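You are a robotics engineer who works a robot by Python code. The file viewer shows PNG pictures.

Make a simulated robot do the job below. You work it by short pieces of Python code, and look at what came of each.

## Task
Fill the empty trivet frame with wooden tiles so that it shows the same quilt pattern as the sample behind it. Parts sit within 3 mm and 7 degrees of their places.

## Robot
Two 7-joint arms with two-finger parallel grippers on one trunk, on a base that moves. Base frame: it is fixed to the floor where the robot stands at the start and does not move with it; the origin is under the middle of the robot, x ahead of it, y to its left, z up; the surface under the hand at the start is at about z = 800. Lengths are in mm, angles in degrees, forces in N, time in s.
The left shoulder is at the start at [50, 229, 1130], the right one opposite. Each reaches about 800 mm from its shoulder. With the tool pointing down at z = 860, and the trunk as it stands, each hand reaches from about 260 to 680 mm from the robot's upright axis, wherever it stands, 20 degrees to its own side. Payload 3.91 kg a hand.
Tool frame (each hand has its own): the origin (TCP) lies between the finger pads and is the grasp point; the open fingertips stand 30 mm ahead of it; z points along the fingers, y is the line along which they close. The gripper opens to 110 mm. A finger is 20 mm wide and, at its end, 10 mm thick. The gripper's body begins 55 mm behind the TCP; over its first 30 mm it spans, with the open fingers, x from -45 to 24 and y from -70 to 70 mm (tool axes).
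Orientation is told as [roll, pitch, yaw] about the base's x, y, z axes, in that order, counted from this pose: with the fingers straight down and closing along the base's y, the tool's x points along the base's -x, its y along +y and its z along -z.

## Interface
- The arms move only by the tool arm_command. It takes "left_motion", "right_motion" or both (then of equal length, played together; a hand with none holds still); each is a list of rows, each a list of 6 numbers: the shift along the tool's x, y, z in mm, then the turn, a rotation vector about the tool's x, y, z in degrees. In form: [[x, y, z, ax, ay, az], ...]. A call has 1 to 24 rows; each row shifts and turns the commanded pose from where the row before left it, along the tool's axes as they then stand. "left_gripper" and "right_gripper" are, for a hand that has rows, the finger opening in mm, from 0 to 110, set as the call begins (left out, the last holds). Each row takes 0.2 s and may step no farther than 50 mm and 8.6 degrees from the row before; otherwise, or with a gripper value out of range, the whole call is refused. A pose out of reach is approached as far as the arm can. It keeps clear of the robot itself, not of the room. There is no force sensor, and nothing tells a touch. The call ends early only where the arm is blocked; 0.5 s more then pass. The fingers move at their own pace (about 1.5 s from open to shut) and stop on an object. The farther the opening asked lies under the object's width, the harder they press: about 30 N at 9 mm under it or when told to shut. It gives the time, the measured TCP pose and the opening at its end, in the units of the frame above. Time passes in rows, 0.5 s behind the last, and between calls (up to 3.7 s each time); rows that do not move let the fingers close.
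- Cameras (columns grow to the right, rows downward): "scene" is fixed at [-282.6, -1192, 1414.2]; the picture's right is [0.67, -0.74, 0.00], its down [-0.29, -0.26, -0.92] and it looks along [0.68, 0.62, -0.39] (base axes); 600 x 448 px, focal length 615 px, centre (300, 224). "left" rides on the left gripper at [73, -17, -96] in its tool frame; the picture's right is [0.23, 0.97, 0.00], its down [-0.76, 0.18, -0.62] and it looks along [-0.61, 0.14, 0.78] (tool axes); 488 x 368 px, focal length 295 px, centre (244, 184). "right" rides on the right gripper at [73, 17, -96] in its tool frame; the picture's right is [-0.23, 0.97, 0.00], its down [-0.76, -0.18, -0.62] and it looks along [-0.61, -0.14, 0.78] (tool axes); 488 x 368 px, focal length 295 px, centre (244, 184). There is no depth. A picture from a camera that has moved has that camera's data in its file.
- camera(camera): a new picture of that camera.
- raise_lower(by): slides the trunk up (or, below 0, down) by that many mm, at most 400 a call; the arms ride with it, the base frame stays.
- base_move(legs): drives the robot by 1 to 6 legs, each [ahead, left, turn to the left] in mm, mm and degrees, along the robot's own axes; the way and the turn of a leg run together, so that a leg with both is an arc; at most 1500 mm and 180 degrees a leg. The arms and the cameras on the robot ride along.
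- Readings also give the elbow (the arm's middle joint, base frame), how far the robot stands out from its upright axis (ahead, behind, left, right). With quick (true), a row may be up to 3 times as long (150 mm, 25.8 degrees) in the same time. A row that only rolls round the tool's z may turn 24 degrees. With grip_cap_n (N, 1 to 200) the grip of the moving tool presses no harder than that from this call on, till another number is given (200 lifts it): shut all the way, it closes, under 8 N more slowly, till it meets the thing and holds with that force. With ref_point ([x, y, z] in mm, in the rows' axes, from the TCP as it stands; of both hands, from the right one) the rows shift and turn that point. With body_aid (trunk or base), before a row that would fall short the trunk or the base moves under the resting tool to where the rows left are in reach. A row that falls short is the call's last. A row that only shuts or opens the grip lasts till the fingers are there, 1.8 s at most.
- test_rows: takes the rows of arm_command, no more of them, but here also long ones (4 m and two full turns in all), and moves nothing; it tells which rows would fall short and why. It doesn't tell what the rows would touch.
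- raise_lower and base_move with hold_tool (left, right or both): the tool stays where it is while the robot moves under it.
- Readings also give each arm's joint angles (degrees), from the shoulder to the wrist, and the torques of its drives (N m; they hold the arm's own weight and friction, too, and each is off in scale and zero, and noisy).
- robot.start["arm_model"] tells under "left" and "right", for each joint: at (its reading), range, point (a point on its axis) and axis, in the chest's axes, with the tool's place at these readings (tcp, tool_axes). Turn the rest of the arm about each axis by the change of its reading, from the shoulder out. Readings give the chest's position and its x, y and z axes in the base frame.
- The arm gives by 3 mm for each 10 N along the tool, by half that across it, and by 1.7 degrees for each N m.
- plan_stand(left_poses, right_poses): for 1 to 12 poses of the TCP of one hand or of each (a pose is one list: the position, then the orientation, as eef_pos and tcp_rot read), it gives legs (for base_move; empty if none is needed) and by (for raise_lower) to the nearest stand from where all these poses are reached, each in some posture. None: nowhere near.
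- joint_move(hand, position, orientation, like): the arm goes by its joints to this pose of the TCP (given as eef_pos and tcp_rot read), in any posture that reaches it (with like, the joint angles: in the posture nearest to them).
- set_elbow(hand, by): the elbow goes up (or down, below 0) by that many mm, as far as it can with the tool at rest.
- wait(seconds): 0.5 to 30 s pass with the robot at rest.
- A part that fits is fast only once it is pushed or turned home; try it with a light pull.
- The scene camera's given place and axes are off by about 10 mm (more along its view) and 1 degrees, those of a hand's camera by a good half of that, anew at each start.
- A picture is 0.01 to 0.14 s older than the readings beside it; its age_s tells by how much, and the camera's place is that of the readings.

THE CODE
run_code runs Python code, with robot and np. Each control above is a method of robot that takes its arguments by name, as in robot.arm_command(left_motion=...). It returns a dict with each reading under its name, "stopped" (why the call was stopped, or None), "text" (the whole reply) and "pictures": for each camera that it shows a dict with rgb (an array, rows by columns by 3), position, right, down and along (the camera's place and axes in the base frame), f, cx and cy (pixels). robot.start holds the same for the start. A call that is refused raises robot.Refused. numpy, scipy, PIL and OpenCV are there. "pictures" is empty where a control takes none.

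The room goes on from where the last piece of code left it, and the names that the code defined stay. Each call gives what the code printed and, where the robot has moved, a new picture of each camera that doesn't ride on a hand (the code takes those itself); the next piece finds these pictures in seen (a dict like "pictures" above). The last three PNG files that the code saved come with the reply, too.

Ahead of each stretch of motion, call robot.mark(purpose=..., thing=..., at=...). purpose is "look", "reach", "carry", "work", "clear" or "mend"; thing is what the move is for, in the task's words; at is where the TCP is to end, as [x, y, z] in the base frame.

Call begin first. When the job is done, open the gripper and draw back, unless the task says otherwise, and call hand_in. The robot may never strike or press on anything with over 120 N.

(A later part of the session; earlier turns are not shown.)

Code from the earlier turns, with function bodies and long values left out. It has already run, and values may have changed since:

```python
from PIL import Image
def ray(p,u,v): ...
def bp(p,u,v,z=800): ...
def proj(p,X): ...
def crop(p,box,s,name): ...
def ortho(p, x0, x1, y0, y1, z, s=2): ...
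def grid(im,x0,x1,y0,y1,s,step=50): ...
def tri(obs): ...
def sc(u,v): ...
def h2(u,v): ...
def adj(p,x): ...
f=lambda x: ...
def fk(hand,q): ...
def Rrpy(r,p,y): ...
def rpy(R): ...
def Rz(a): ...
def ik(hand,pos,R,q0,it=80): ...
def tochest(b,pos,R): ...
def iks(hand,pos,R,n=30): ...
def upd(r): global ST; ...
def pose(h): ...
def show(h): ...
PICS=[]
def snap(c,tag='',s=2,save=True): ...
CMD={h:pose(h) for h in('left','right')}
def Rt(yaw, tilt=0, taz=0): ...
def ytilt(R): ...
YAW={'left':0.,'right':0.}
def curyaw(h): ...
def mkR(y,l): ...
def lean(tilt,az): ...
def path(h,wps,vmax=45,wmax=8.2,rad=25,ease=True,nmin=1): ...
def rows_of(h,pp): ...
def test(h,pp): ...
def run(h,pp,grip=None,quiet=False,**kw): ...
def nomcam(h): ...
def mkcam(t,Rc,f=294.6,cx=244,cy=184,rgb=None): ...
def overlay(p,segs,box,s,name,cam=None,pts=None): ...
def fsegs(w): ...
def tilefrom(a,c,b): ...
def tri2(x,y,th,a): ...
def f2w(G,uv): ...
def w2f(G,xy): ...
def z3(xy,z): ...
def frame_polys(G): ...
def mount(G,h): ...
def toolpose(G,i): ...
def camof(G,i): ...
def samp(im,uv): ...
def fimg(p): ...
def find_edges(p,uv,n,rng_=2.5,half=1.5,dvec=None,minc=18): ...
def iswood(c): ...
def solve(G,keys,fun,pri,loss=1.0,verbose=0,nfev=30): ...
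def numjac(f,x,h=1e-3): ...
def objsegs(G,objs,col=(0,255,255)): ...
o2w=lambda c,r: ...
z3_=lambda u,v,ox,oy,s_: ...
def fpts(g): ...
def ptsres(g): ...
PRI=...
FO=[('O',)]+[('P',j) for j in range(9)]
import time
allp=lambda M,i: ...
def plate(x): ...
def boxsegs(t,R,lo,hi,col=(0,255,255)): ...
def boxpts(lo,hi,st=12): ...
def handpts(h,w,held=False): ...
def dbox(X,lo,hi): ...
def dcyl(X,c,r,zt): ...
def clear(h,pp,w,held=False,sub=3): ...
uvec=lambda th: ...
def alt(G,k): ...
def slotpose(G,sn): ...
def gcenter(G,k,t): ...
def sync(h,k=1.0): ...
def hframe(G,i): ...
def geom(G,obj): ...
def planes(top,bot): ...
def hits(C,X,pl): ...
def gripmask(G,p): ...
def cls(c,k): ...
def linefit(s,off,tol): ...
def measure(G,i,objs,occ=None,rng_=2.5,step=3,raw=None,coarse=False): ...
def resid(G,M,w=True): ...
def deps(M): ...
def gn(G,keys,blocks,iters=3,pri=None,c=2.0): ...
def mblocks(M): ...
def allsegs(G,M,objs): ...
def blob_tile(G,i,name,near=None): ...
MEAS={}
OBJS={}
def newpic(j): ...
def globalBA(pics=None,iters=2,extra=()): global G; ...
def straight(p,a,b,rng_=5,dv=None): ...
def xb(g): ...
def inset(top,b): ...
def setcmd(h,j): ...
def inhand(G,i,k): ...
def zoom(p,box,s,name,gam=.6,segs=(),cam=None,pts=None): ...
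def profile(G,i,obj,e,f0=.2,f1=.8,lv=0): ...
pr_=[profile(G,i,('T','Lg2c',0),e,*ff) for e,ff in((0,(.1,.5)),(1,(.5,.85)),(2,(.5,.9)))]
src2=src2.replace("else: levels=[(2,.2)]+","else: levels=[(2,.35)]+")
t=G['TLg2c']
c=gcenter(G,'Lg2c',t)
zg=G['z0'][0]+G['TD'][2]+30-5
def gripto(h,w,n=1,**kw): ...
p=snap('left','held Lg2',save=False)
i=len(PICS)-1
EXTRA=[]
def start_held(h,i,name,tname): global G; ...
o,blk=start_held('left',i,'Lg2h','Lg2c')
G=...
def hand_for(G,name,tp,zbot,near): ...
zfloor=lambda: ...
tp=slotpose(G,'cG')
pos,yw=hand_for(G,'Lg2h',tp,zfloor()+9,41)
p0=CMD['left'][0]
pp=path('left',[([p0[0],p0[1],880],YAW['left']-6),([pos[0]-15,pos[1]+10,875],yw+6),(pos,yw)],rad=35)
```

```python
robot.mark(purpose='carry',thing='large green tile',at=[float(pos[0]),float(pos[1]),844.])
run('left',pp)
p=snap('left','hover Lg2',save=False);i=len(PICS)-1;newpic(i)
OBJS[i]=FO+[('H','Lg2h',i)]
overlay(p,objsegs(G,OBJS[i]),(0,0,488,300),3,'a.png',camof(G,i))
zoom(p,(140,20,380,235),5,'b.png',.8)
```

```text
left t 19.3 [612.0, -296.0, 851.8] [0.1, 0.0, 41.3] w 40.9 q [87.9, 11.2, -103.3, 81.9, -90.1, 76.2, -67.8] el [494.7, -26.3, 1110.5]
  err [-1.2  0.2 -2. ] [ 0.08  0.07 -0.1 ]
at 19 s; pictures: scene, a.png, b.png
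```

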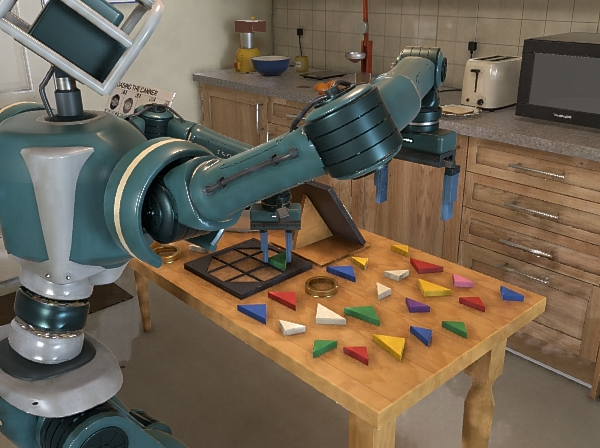

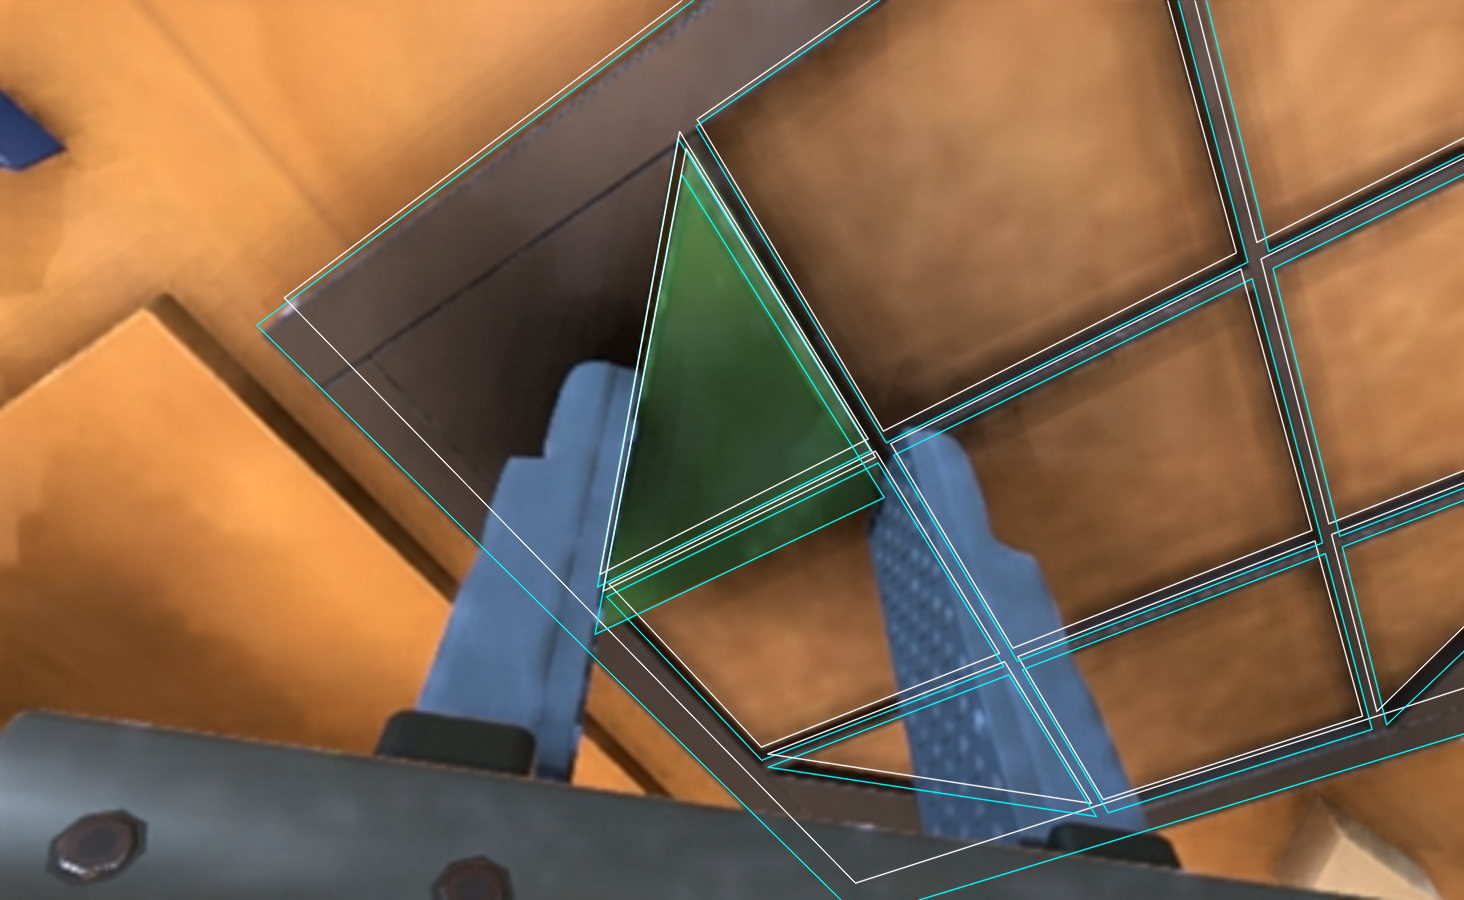

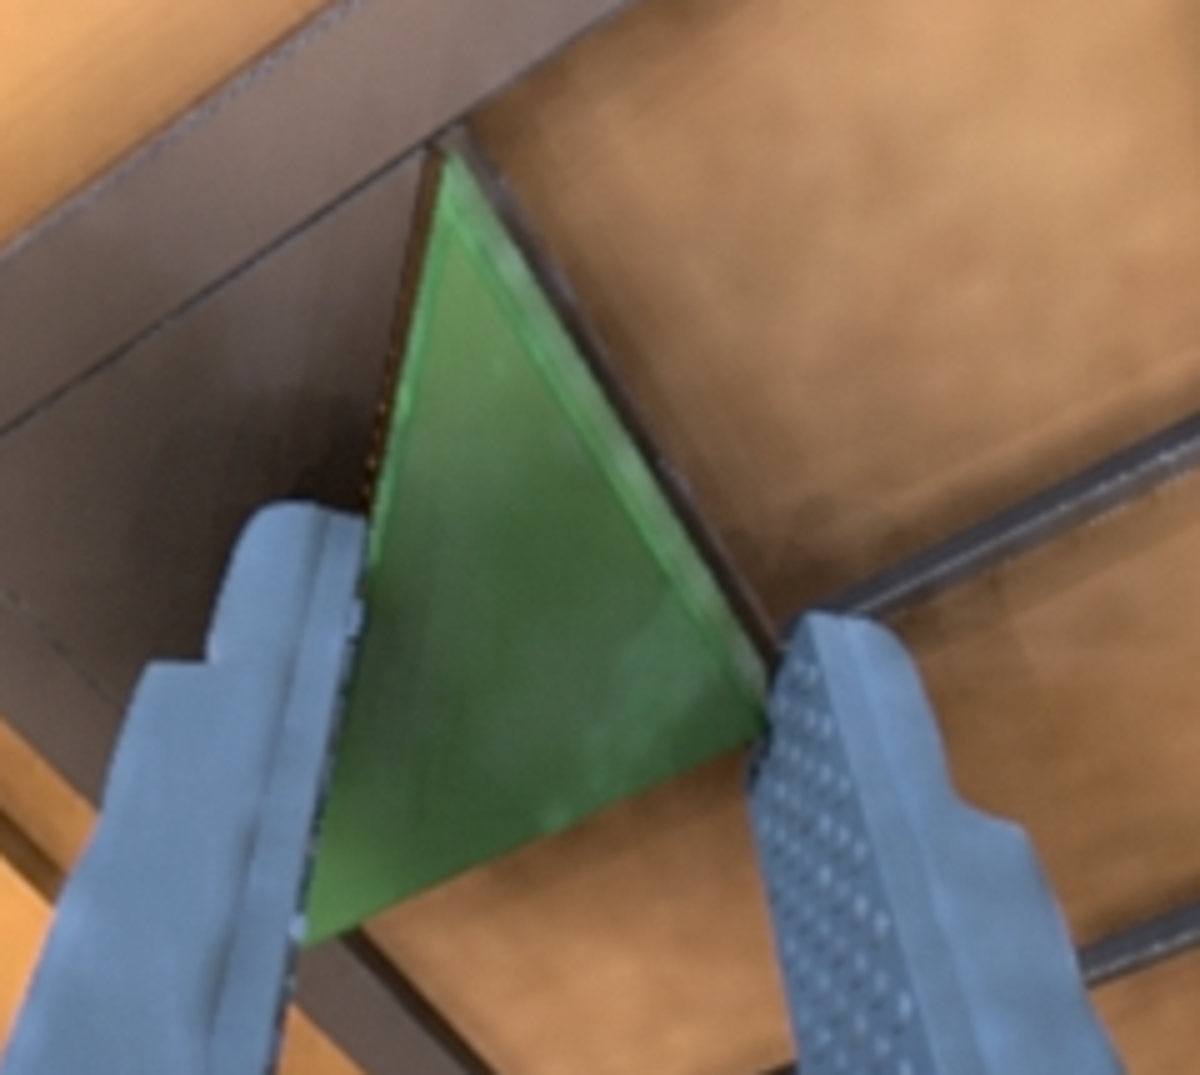

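```python
src2=src2.replace("if tile and mm0<.75 and wpx<(4 if vis else 2): levels=[(2,.6)]","if tile and mm0<.75 and wpx<(4 if vis else 2): levels=[(1 if vis else 0,.35)];graz=True")
src2=src2.replace("            vis=(C-A)@out>0;mm0","            graz=False;vis=(C-A)@out>0;mm0")
src2=src2.replace("elif lv==1 or coarse or","elif mm0<.75 and (lv==1 or graz): dv=np.array(NULLB[kc])\n                elif lv==1 or coarse or")
src2+="\nNULLB={'g':[.37,-.82,.44],'y':[.25,-.75,.61],'r':[-.5,.8,-.33],'b':[.35,.4,-.85],'w':[-.1,-.4,-.9],'p':[.3,.2,-.93]}\n"
exec(src2)
def fitpic(i,free=(),rgs=(4,2.5,1.8),extra=()):
    global G
    for rg in rgs:
        raw=[];MEAS[i]=measure(G,i,OBJS[i],rng_=rg,raw=raw)
        B=mblocks(MEAS[i])+list(extra)
        G,sd=gn(G,['D%d'%i]+list(free),B)
    return raw,sd
raw,sd=fitpic(i)
for j in(8,9,10):
    if j in MEAS: MEAS[j]=measure(G,j,OBJS[j],rng_=2.5)
sd=globalBA(extra=EXTRA)
raw=[];MEAS[i]=measure(G,i,OBJS[i],rng_=2,raw=raw);sd=globalBA(extra=EXTRA)
print(G['HLg2h'],sd['HLg2h'],G['D%d'%i],G['BV'])
for m in MEAS[i]+MEAS[10]: print(m[1:4],resid(G,[m],False),round(m[6],2))
def tilepose(G,o):
    top,bot=geom(G,o);m=(bot[0]+bot[2])/2;d=bot[1]-m;return np.array([m[0],m[1],np.degrees(np.arctan2(d[1],d[0]))]),bot[:,2]-zfloor()
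def wrap(a): return (a+180)%360-180
tq,zb=tilepose(G,('H','Lg2h',i));tp=slotpose(G,'cG');print('off',tq[:2]-tp[:2],wrap(tq[2]-tp[2]),'h',zb)
overlay(p,objsegs(G,OBJS[i]),(120,20,450,260),4,'a.png',camof(G,i),raw)
```

```text
n 758 med|r| 0.35 >3: 0.026
Mleft [ 0.83 -3.83  5.6   0.37 -0.02  0.24] +- [0.29 0.24 0.41 0.06 0.07 0.07]
Mright [-1.27 -7.19  0.98 -0.25 -0.27 -0.42] +- [0.4  0.39 0.5  0.1  0.1  0.09]
F [ 569.04 -244.5    -3.87] +- [0.27 0.28 0.07]
FD [ 62.96   2.81 104.95  92.65 125.74  11.29   6.71] +- [0.08 0.08 0.11 0.11 0.16 0.19 0.19]
TD [40.89 29.18 11.99] +- [0.15 0.17 0.15]
z0 [799.69] +- [0.51]
n 760 med|r| 0.35 >3: 0.026
Mleft [ 0.82 -3.83  5.61  0.37 -0.02  0.24] +- [0.29 0.24 0.41 0.06 0.07 0.07]
Mright [-1.27 -7.19  0.98 -0.25 -0.27 -0.42] +- [0.4  0.39 0.5  0.1  0.1  0.09]
F [ 569.04 -244.5    -3.87] +- [0.27 0.28 0.07]
FD [ 62.96   2.81 104.95  92.66 125.73  11.29   6.72] +- [0.08 0.08 0.11 0.11 0.16 0.19 0.19]
TD [40.89 29.18 11.99] +- [0.15 0.17 0.15]
z0 [799.69] +- [0.51]
[ -0.03 -20.53  89.68   4.25   0.29   0.22] [0.32 0.17 0.19 0.53 0.3  0.22] [-0.24 -0.41 -0.39  0.05  0.08  0.03] [0.55]
(('O',), 0, 1) [-0.16 -0.07] 0.25
(('O',), 1, 0) [0.01 0.02] 0.21
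(('O',), 2, 0) [0.42 0.39] 0.21
(('P', 0), 1, 1) [-0.16 -0.12] 0.41
(('P', 0), 2, 1) [-0.13 -0.16] 0.3
(('P', 1), 0, 0) [0.02 0.03] 0.27
(('P', 2), 1, 1) [0.27 0.44] 0.27
(('P', 2), 2, 1) [0.12 0.06] 0.28
(('P', 2), 3, 0) [-0.07 -0.06] 0.23
(('P', 3), 0, 0) [-0.04 -0.16] 0.25
(('P', 3), 1, 1) [-0.13 -0.15] 0.32
(('P', 3), 2, 0) [-0.07 -0.08] 0.28
(('P', 4), 0, 1) [0.16 0.19] 0.29
(('P', 4), 2, 0) [-0.03  0.07] 0.24
(('P', 4), 3, 0) [ 0.1 -0. ] 0.22
(('P', 5), 0, 1) [-0.09 -0.03] 0.26
(('P', 5), 2, 0) [0.16 0.17] 0.22
(('P', 6), 1, 0) [-0.25  0.35] 0.47
(('P', 6), 2, 1) [-1.46 -1.59] 0.26
(('P', 6), 3, 1) [0.   0.04] 0.25
(('P', 8), 0, 0) [ 0.03 -0.1 ] 0.22
(('P', 8), 2, 1) [0.45 0.25] 0.27
(('P', 8), 3, 1) [0.02 0.01] 0.27
(('H', 'Lg2h', 11), 0, 0) [-0.17 -0.03] 0.23
(('H', 'Lg2h', 11), 1, 2) [-0.65 -0.23] 0.5
(('H', 'Lg2h', 11), 1, 1) [0.38 0.9 ] 0.35
(('H', 'Lg2h', 11), 2, 1) [0.07 0.72] 0.48
(('P', 2), 1, 0) [-0.07 -0.03] 0.29
(('P', 2), 2, 1) [-0.06 -0.06] 0.29
(('P', 3), 0, 0) [ 0.11 -0.18] 0.39
(('H', 'Lg2h', 10), 0, 0) [ 0.11 -0.  ] 0.22
(('H', 'Lg2h', 10), 1, 2) [-0.94 -0.69] 0.48
(('H', 'Lg2h', 10), 1, 1) [-0.03  0.24] 0.42
(('H', 'Lg2h', 10), 2, 1) [-0.61 -0.57] 0.5
(('T', 'sw4', 0), 0, 0) [ 0.01 -0.01] 0.24
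(('T', 'sw4', 0), 1, 2) [-0.03  0.02] 0.55
off [-2.03 -0.7 ] -0.12357593612301798 h [6.91 7.43 7.27]
at 19 s; pictures: a.png
```

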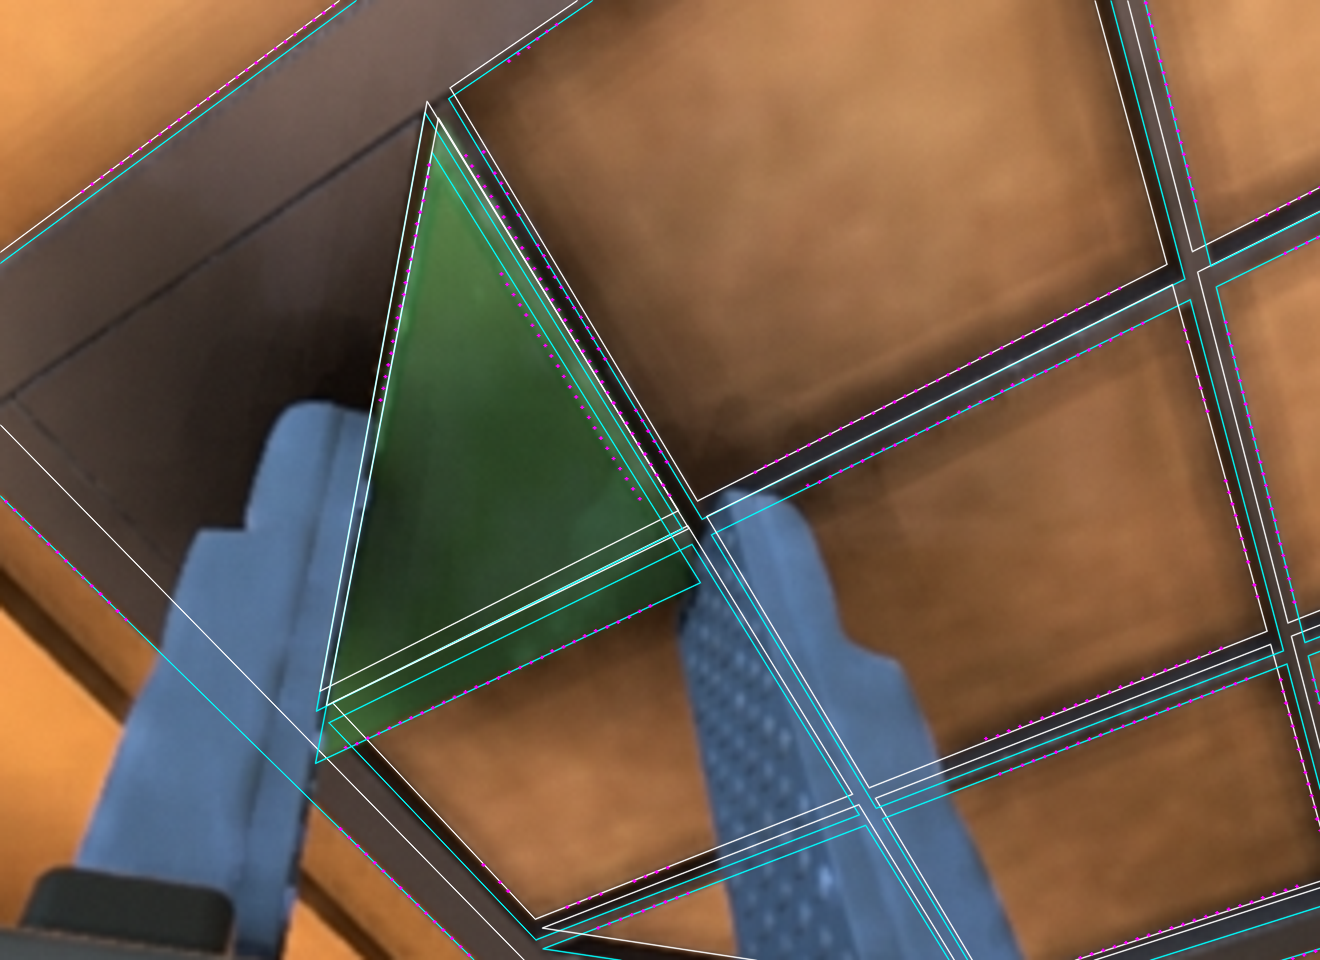

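```python
src2=src2.replace("nn,sig*1.2))","nn,sig*1.2,kco))").replace("                pf=np.polyfit(s,off,1)","                vv=C-mid;al_=np.arctan2(abs(vv@out),abs(vv@up));kco=(np.sin(al_)+np.cos(al_)-1)/mm*(lv==0 or (tile and lv==1))\n                pf=np.polyfit(s,off,1)")
src2=src2.replace("for i,obj,e,lv,uv,nn,sig in M:","for i,obj,e,lv,uv,nn,sig,kco in M:").replace("out.append((uv-ab[0])@n/(sig if w else 1))","out.append(((uv-ab[0])@n+kco*G['BS'][0 if obj[0] in 'TH' else 1])/(sig if w else 1))").replace("    K=set()\n","    K={'BS'}\n")
exec(src2);G['BS']=np.array([.5,.3]);PRI['BS']=(np.array([.5,.3]),np.array([.4,.3]));PRI['BV']=(np.array([.8]),np.array([.2]))
for j in MEAS: MEAS[j]=measure(G,j,OBJS[j],rng_=2.2 if j>6 else 1.8,step=2.5)
sd=globalBA(extra=EXTRA,iters=3);print(G['BS'],sd['BS'],G['BV'],G['HLg2h'])
for m in MEAS[i][-4:]+MEAS[10]: print(m[1:4],resid(G,[m],False),round(m[6],2))
tq,zb=tilepose(G,('H','Lg2h',i));tp=slotpose(G,'cG');print('off',tq[:2]-tp[:2],wrap(tq[2]-tp[2]),'h',zb)
```

```text
n 768 med|r| 0.36 >3: 0.023
Mleft [ 0.81 -3.85  5.63  0.36 -0.02  0.24] +- [0.29 0.24 0.41 0.06 0.07 0.07]
Mright [-1.29 -7.23  0.97 -0.27 -0.26 -0.42] +- [0.4  0.39 0.5  0.1  0.1  0.09]
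F [ 569.07 -244.41   -3.87] +- [0.27 0.28 0.07]
FD [ 62.95   2.86 104.99  92.66 125.69  11.4    6.61] +- [0.08 0.08 0.11 0.11 0.16 0.25 0.21]
TD [40.82 29.13 11.77] +- [0.2  0.25 0.25]
z0 [799.84] +- [0.52]
[-0.27  0.49] [0.29 0.26] [0.72] [ -0.17 -20.51  89.67   4.26   0.25   0.19]
(('H', 'Lg2h', 11), 0, 0) [-0.17  0.02] 0.22
(('H', 'Lg2h', 11), 1, 2) [-0.43  0.03] 0.49
(('H', 'Lg2h', 11), 1, 1) [0.26 0.77] 0.35
(('H', 'Lg2h', 11), 2, 1) [0.16 0.75] 0.48
(('P', 2), 1, 0) [-0.08 -0.05] 0.29
(('P', 2), 2, 1) [-0.05 -0.06] 0.28
(('P', 3), 0, 0) [ 0.02 -0.01] 0.29
(('H', 'Lg2h', 10), 0, 0) [0.1  0.01] 0.22
(('H', 'Lg2h', 10), 1, 2) [-0.72 -0.46] 0.47
(('H', 'Lg2h', 10), 1, 1) [-0.14  0.17] 0.41
(('H', 'Lg2h', 10), 2, 1) [-0.54 -0.53] 0.5
(('T', 'sw4', 0), 0, 0) [0.01 0.01] 0.23
(('T', 'sw4', 0), 1, 2) [-0.02  0.04] 0.55
off [-2.11 -0.84] -0.12786377627330126 h [7.18 7.65 7.49]
at 19 s; pictures: none, as the robot has not moved
```

```python
G['BS'][0]=0.;PRI['BS']=(np.array([0.,.3]),np.array([.1,.3]))
PLACED=[]
def heldview(h,name,tag=''):
    global p,i,raw
    p=snap(h,tag,save=False);i=len(PICS)-1;newpic(i)
    OBJS[i]=FO+[('H',name,i)]+PLACED
    raw,sd=fitpic(i);setcmd(h,i);return i
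def offs(name,i,tp):
    tq,zb=tilepose(G,('H',name,i));d=tq[:2]-tp[:2];print('off',d,round(wrap(tq[2]-tp[2]),2),'h',zb,'D',G['D%d'%i]);return d,wrap(tq[2]-tp[2]),zb
setcmd('left',i)
pos,yw=hand_for(G,'Lg2h',tp,zfloor()+5.8,41)
run('left',path('left',[(pos,yw)],vmax=8))
heldview('left','Lg2h');offs('Lg2h',i,tp)
for m in MEAS[i][-4:]: print(m[1:4],resid(G,[m],False),round(m[6],2))
zoom(p,(140,20,380,235),5,'b.png',.8)
```

```text
left t 19.8 [613.8, -296.3, 850.3] [0.0, 0.1, 41.4] w 40.9 q [87.8, 11.2, -103.4, 81.5, -90.2, 76.1, -68.1] el [494.7, -26.3, 1110.5]
  err [ 0.1 -0.8  0.5] [-0.07  0.07 -0.06]
off [-0.15 -0.32] -0.03 h [6.45 6.83 6.76] D [-0.12  0.49  0.38  0.09 -0.02  0.03]
(('H', 'Lg2h', 12), 0, 0) [0.01 0.14] 0.23
(('H', 'Lg2h', 12), 1, 2) [-0.28 -0.06] 0.55
(('H', 'Lg2h', 12), 1, 1) [0.33 1.06] 0.36
(('H', 'Lg2h', 12), 2, 1) [0.29 0.8 ] 0.49
at 20 s; pictures: scene, b.png
```

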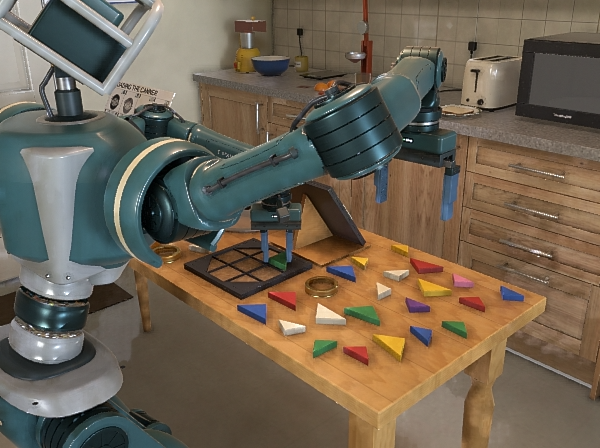

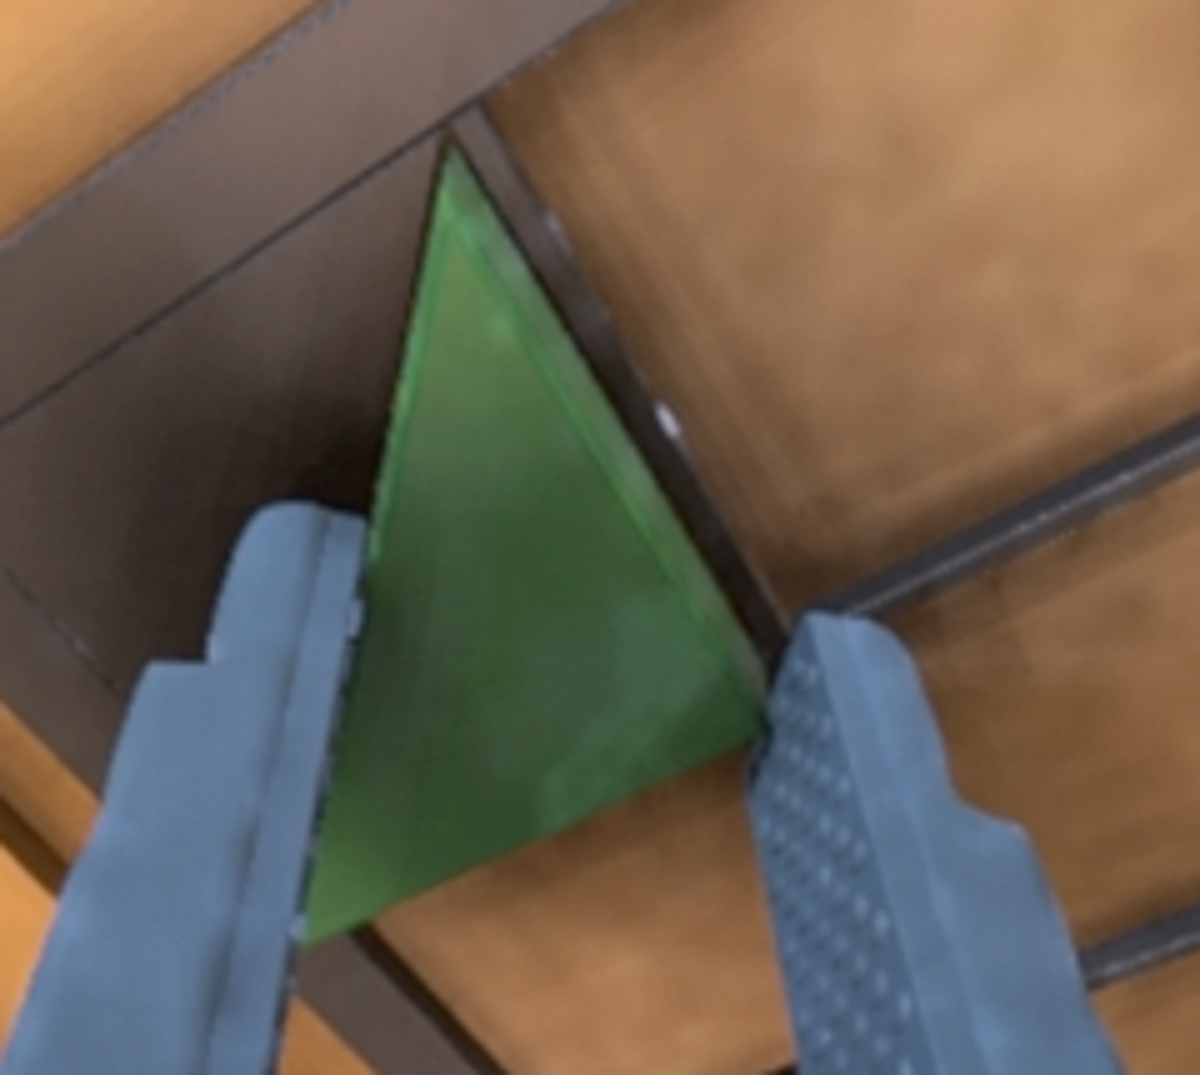

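```python
pos,yw=hand_for(G,'Lg2h',tp,zfloor()+0.3,41)
run('left',path('left',[(pos,yw)],vmax=4))
heldview('left','Lg2h');offs('Lg2h',i,tp)
for m in MEAS[i][-4:]: print(m[1:4],resid(G,[m],False),round(m[6],2))
zoom(p,(140,20,380,235),5,'b.png',.8)
```

```text
left t 20.7 [614.7, -295.7, 844.6] [0.0, 0.1, 41.5] w 40.9 q [87.2, 11.1, -103.6, 81.1, -90.6, 75.5, -68.2] el [497.9, -29.1, 1112.2]
  err [ 1.  -0.2  0.3] [-0.07  0.07  0.04]
off [0.36 0.04] 0.09 h [0.69 1.13 1.11] D [-0.5   0.26  0.38  0.05  0.05  0.05]
(('P', 8), 3, 1) [0.07 0.03] 0.35
(('H', 'Lg2h', 13), 0, 0) [0.34 0.35] 0.22
(('H', 'Lg2h', 13), 1, 1) [0.2  0.55] 0.4
(('H', 'Lg2h', 13), 2, 1) [0.6  0.91] 0.48
at 21 s; pictures: scene, b.png
```

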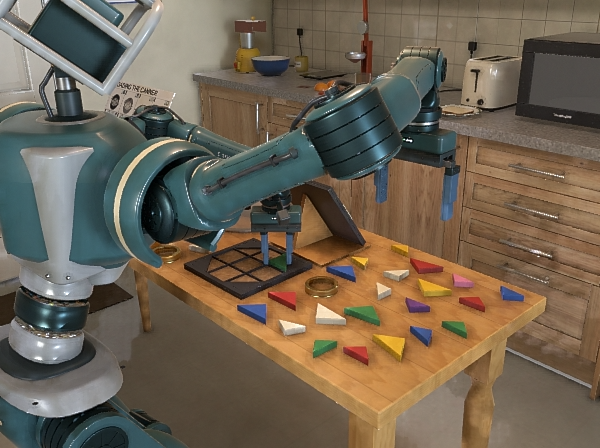

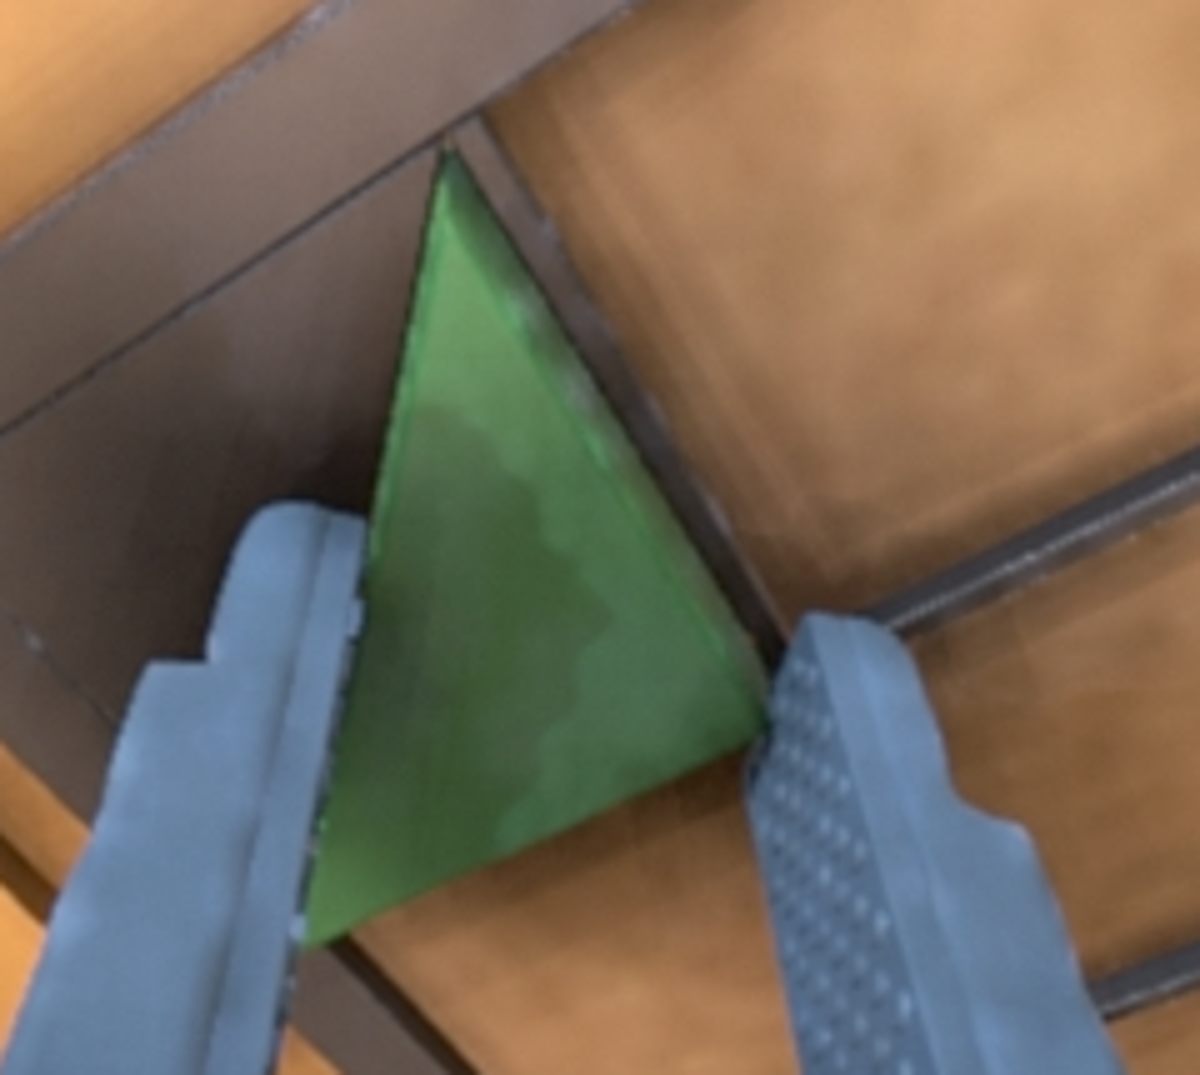

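```python
OBJS[i]=[o for o in OBJS[i]];MEAS[i]=[m for m in MEAS[i] if not(m[1][0]=='H' and m[3]==1)]
robot.mark(purpose='clear',thing='large green tile',at=[520,90,990])
gripto('left',48)
def placedview(h,name,tp,tag=''):
    global p,i,raw,G
    p=snap(h,tag,save=False);i=len(PICS)-1;newpic(i)
    G['T'+name]=np.r_[tp[:3],0,0,0.];PRI['T'+name]=(G['T'+name].copy(),np.array([2,2,2,2,4,4.]))
    o=('T',name,1);OBJS[i]=FO+[o]+[q for q in PLACED if q!=o]
    raw,sd=fitpic(i,['T'+name]);setcmd(h,i)
    print('free fit',G['T'+name]-np.r_[tp[:3],0,0,0],'sd',sd['T'+name],'h',tilepose(G,o)[1])
    return o
def seat(name):
    global G
    G['T'+name]=G['T'+name][:3].copy();PRI['T'+name]=(G['T'+name].copy(),np.array([1,1,1.5]));o=('T',name,1)
    if o not in PLACED: PLACED.append(o)
    raw,sd=fitpic(i,['T'+name],rgs=(2.5,))
    for m in MEAS[i]:
        if m[1]==o: print('  ',m[2:4],resid(G,[m],False),round(m[6],2))
o=placedview('left','Lg2f',tp);seat('Lg2f');print(G['TLg2f']-tp)
zoom(p,(140,20,380,235),5,'b.png',.8)
p0=CMD['left'][0];pp=path('left',[([p0[0]-4,p0[1],872],41),([570,-240,915],41),([520,90,990],41)],rad=40)
print(clear('left',pp,48));r=test('left',pp)
```

```text
left t 21.2 [616.4, -295.7, 843.2] [0.0, 0.1, 41.5] w 47.9 q [87.1, 11.1, -103.7, 81.1, -90.7, 75.5, -68.2] el [497.2, -27.5, 1107.2]
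free fit [ 2.36 -0.1  -0.59  1.28 -0.78 -0.38] sd [0.32 0.53 0.7  0.89 3.59 0.99] h [1.33 0.88 1.63]
   (0, 0) [-0.01  0.2 ] 0.22
   (1, 2) [0.46 0.11] 0.51
   (2, 1) [2.67 2.39] 0.48
[2.35 0.79 0.04]
{'sample': 30, 'wedge': 57, 'rings': 77, 'lid': 142, 'pot': 165}
11 rows: every row is in reach
at 21 s; pictures: scene, b.png
```

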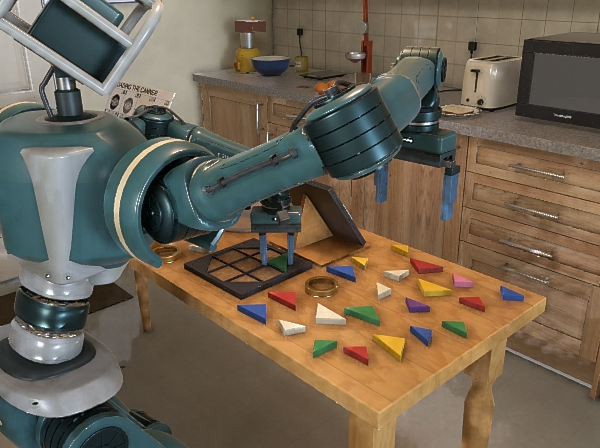

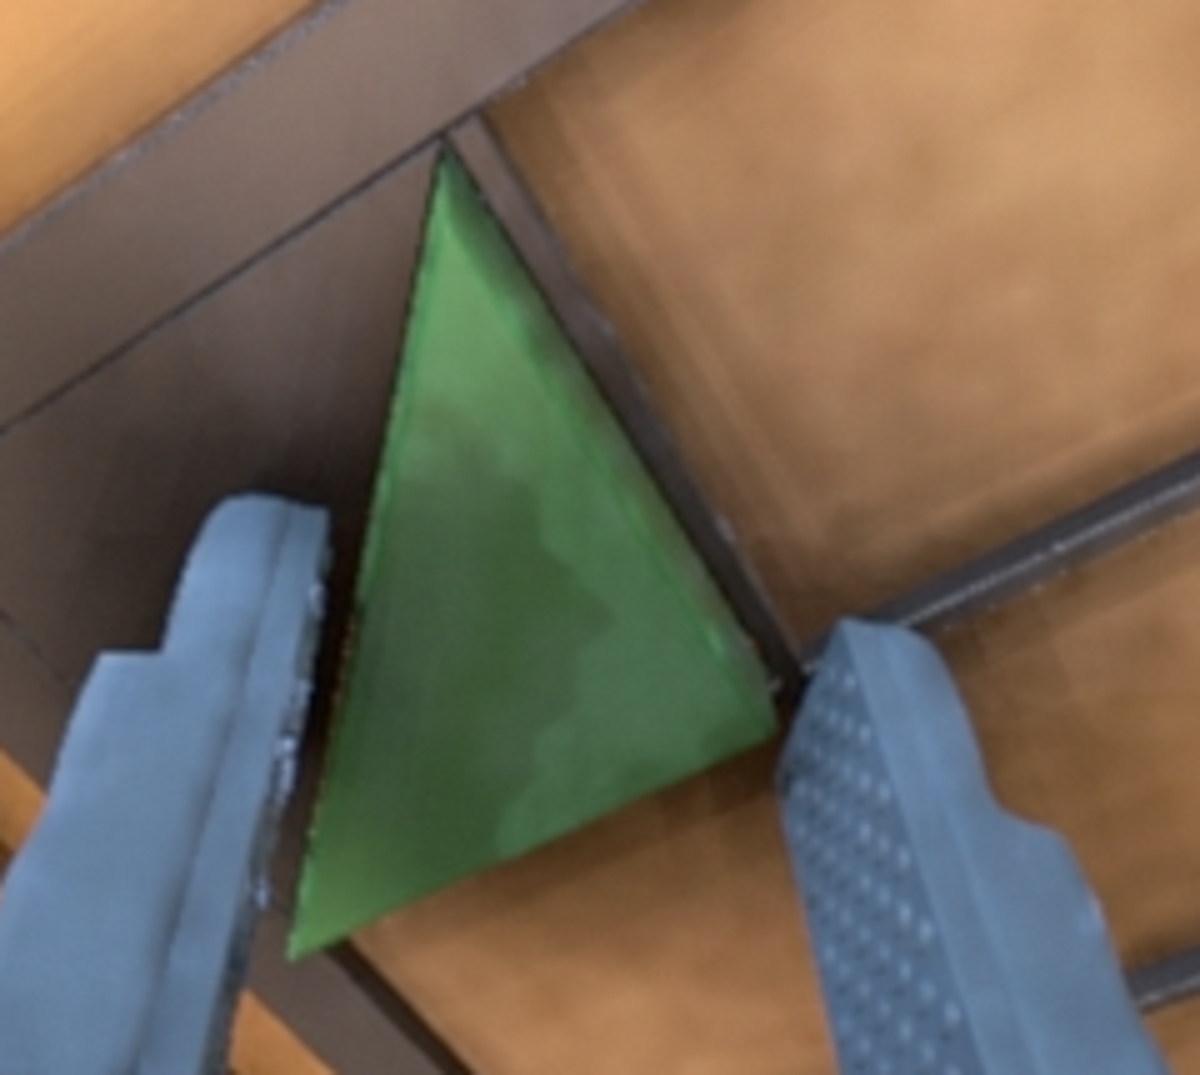

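```python
print(G['D%d'%i],G['D13'])
for j in range(len(PICS)):
    if 'D%d'%j in PRI: PRI['D%d'%j]=(0,np.array([.85,.85,.85,.1,.1,.1]))
def newpic(j,init=None):
    G['D%d'%j]=np.zeros(6);PRI['D%d'%j]=(0,np.array([.85,.85,.85,.1,.1,.1]))
    h=PICS[j]['cam'];d=CMD[h][0]-PICS[j]['tcp'][0]
    if np.linalg.norm(d)<4: G['D%d'%j][:3]=.45*d
def fitpic(i,free=(),rgs=(4,2.5,1.8),extra=()):
    global G
    Dk='D%d'%i;best=None
    fo=[o for o in OBJS[i] if o[0] in 'OP' or (o[0]=='T' and 'T'+o[1] not in free)]
    if len(rgs)>1:
        d0=G[Dk].copy();h=PICS[i]['cam'];R=hframe(G,i)[1]
        for s_ in([0,0,0],[1.6,0,0],[-1.6,0,0],[0,1.6,0],[0,-1.6,0]):
            g=dict(G);g[Dk]=d0+np.r_[R@s_,0,0,0]
            for rg in(4,2.5):
                M=measure(g,i,fo,occ=OBJS[i],rng_=rg,step=5)
                if not M: break
                g,_=gn(g,[Dk],[((lambda g_:resid(g_,M)),{Dk},True)],iters=1)
            if not M: continue
            r=resid(g,M);sc=np.sum(1/(1+(r/1.5)**2))-.25*np.sum((g[Dk]/PRI[Dk][1])**2)
            if best is None or sc>best[0]: best=(sc,g[Dk],len(r))
            if best[0]>.75*best[2] and best[2]>24: break
        if best: G[Dk]=best[1]
    for rg in rgs:
        raw=[];MEAS[i]=measure(G,i,OBJS[i],rng_=rg,raw=raw)
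        G,sd=gn(G,[Dk]+list(free),mblocks(MEAS[i])+list(extra))
    r=resid(G,MEAS[i]);print('pic',i,'n',len(r),'med',np.median(np.abs(r)).round(2),'bad',int((np.abs(r)>3).sum()),'D',G[Dk])
    return raw,sd
G['TLg2f']=tp.copy();PRI['TLg2f']=(tp.copy(),np.array([1,1,1.5]));G['D%d'%i][:]=0
t0=time.time();raw,sd=fitpic(i,['TLg2f']);print(time.time()-t0,G['TLg2f']-tp,toolpose(G,i)[0],toolpose(G,13)[0])
for m in MEAS[i]: print(m[1:4],resid(G,[m],False),round(m[6],2))
overlay(p,objsegs(G,OBJS[i]),(120,20,450,260),4,'a.png',camof(G,i),raw)
```

```text
[ 0.02  0.34  0.95 -0.01  0.01  0.06] [-0.5   0.26  0.38  0.05  0.05  0.05]
pic 14 n 48 med 0.31 bad 1 D [-2.09  0.49  0.77  0.06  0.05  0.07]
1.6568491458892822 [ 0.25  0.83 -0.52] [ 614.31 -295.21  843.97] [ 614.2  -295.44  844.98]
(('O',), 0, 1) [-0.16 -0.08] 0.25
(('O',), 1, 0) [0.04 0.05] 0.21
(('O',), 2, 0) [0.42 0.42] 0.22
(('P', 1), 0, 0) [-0.05 -0.02] 0.25
(('P', 2), 1, 1) [0.26 0.45] 0.27
(('P', 2), 2, 1) [-0.    0.03] 0.28
(('P', 2), 3, 0) [-0.02 -0.07] 0.23
(('P', 3), 0, 0) [ 0.04 -0.04] 0.25
(('P', 3), 2, 0) [0.04 0.06] 0.35
(('P', 4), 0, 1) [0.05 0.17] 0.33
(('P', 4), 2, 0) [0.13 0.1 ] 0.26
(('P', 4), 3, 0) [-0. -0.] 0.22
(('P', 5), 0, 1) [-0.11 -0.08] 0.27
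(('P', 5), 2, 0) [0.03 0.07] 0.22
(('P', 6), 0, 1) [0.06 0.06] 0.37
(('P', 6), 1, 0) [-0.47 -0.26] 0.71
(('P', 6), 2, 1) [ 0.11 -1.5 ] 0.29
(('P', 6), 3, 1) [0.11 0.03] 0.25
(('P', 8), 0, 0) [-0.02 -0.15] 0.23
(('P', 8), 2, 1) [0.33 0.2 ] 0.27
(('P', 8), 3, 1) [0.02 0.03] 0.37
(('T', 'Lg2f', 1), 0, 0) [0.21 0.01] 0.22
(('T', 'Lg2f', 1), 1, 2) [0.73 0.06] 0.5
(('T', 'Lg2f', 1), 2, 1) [1.01 1.04] 0.55
at 21 s; pictures: a.png
```

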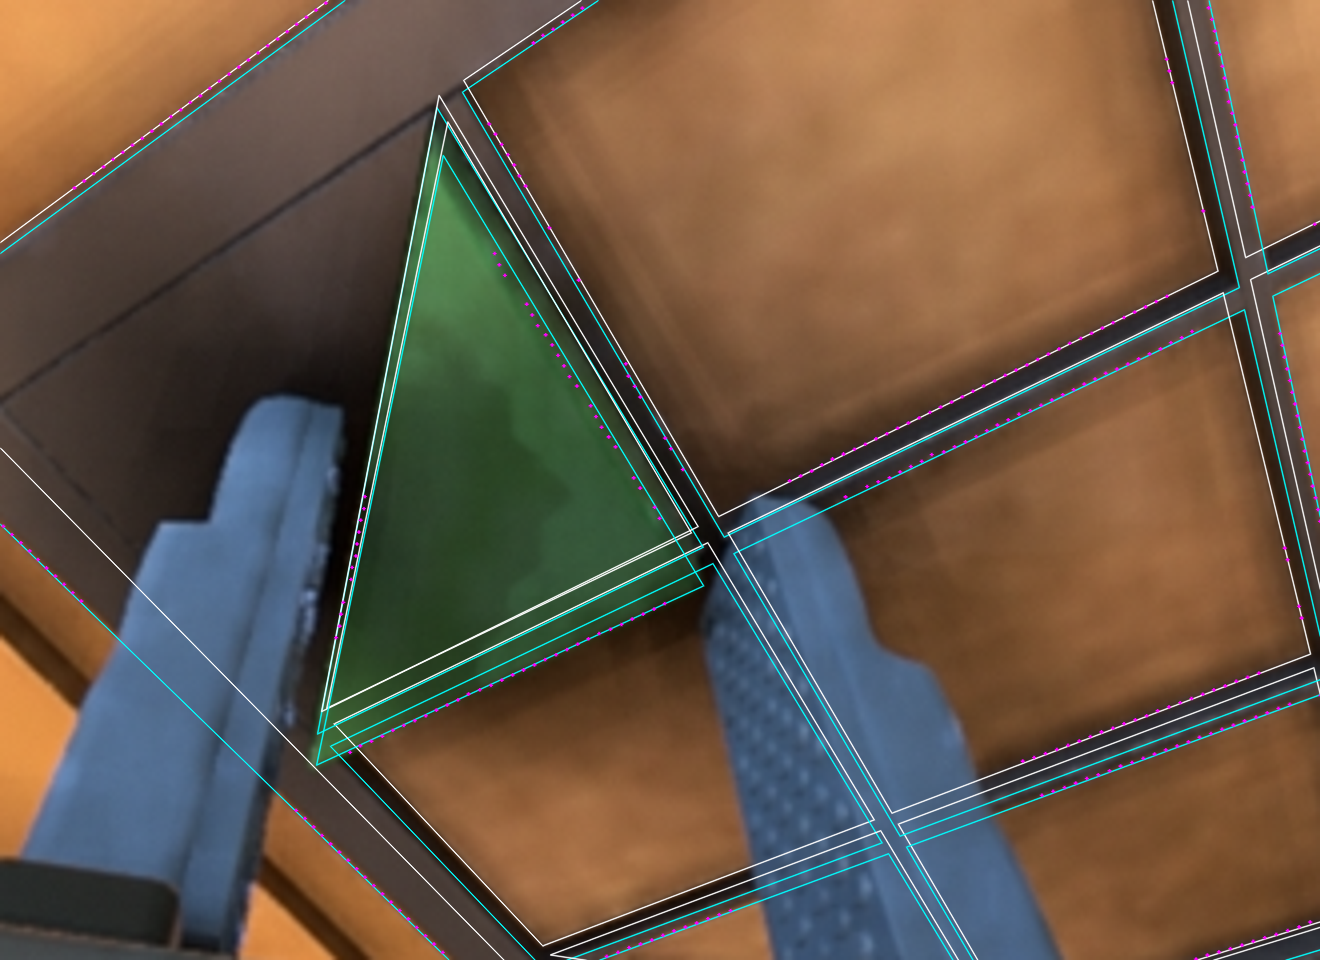

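```python
def cmp(ia,ib):
    ga=dict(G);ga['D%d'%ib]=G['D%d'%ia]+np.r_[PICS[ia]['tcp'][0]-PICS[ib]['tcp'][0],0,0,0]
    A={m[1:4]:m for m in MEAS[ia]};
    for m in MEAS[ib]:
        k=m[1:4]
        if m[1][0]=='T': k=(('H','Lg2h',ia),)+m[2:4]
        if k in A:
            a=A[k];t=a[4][1]-a[4][0];t/=np.linalg.norm(t);n=np.array([-t[1],t[0]]);n*=np.sign(n@a[5]);print(m[1:4],np.round((m[4]-a[4][0])@n,2),np.round(n,1))
cmp(13,14)
print([ (j,np.round(toolpose(G,j)[0],2)) for j in range(9,15)])
a=PICS[13]['rgb'].astype(float);b=PICS[14]['rgb'].astype(float)
Image.fromarray(np.clip(128+3*(b-a),0,255).astype(np.uint8)).resize((488*3,368*3),Image.BICUBIC).save('a.png')
```

```text
(('O',), 0, 1) [0.43 0.44] [-0.6 -0.8]
(('O',), 1, 0) [1.06 0.87] [-0.7  0.7]
(('O',), 2, 0) [1.23 1.32] [0.3 1. ]
(('P', 1), 0, 0) [1.06 0.87] [0.4 0.9]
(('P', 2), 1, 1) [-1.18 -1.16] [-0.3 -1. ]
(('P', 2), 2, 1) [-0.71 -0.8 ] [-1.   0.2]
(('P', 2), 3, 0) [1.21 1.1 ] [0.3 0.9]
(('P', 3), 0, 0) [0.86 0.88] [ 1.  -0.2]
(('P', 3), 2, 0) [1.27 1.24] [0.4 0.9]
(('P', 4), 0, 1) [-1.21 -1.12] [-0.4 -0.9]
(('P', 4), 2, 0) [0.95 0.98] [0.4 0.9]
(('P', 4), 3, 0) [1.14 0.97] [ 1.  -0.2]
(('P', 5), 0, 1) [-0.92 -0.91] [-0.4 -0.9]
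(('P', 5), 2, 0) [1.44 1.37] [ 1.  -0.2]
(('P', 6), 1, 0) [-0.34 -0.23] [0.6 0.8]
(('P', 6), 2, 1) [-0.21 -0.2 ] [ 0.9 -0.5]
(('P', 6), 3, 1) [-0.67 -0.81] [-0.4 -0.9]
(('P', 8), 0, 0) [0.83 0.74] [0.4 0.9]
(('P', 8), 2, 1) [-1.09 -1.11] [-0.4 -0.9]
(('P', 8), 3, 1) [-0.93 -0.94] [-1.   0.2]
(('T', 'Lg2f', 1), 0, 0) [0.69 0.8 ] [0.4 0.9]
[(9, array([566.52, -11.21, 837.12])), (10, array([559.93, -18.54, 837.39])), (11, array([ 611.8 , -296.37,  851.46])), (12, array([ 613.68, -295.81,  850.68])), (13, array([ 614.2 , -295.44,  844.98])), (14, array([ 614.31, -295.21,  843.97]))]
at 21 s; pictures: a.png
```

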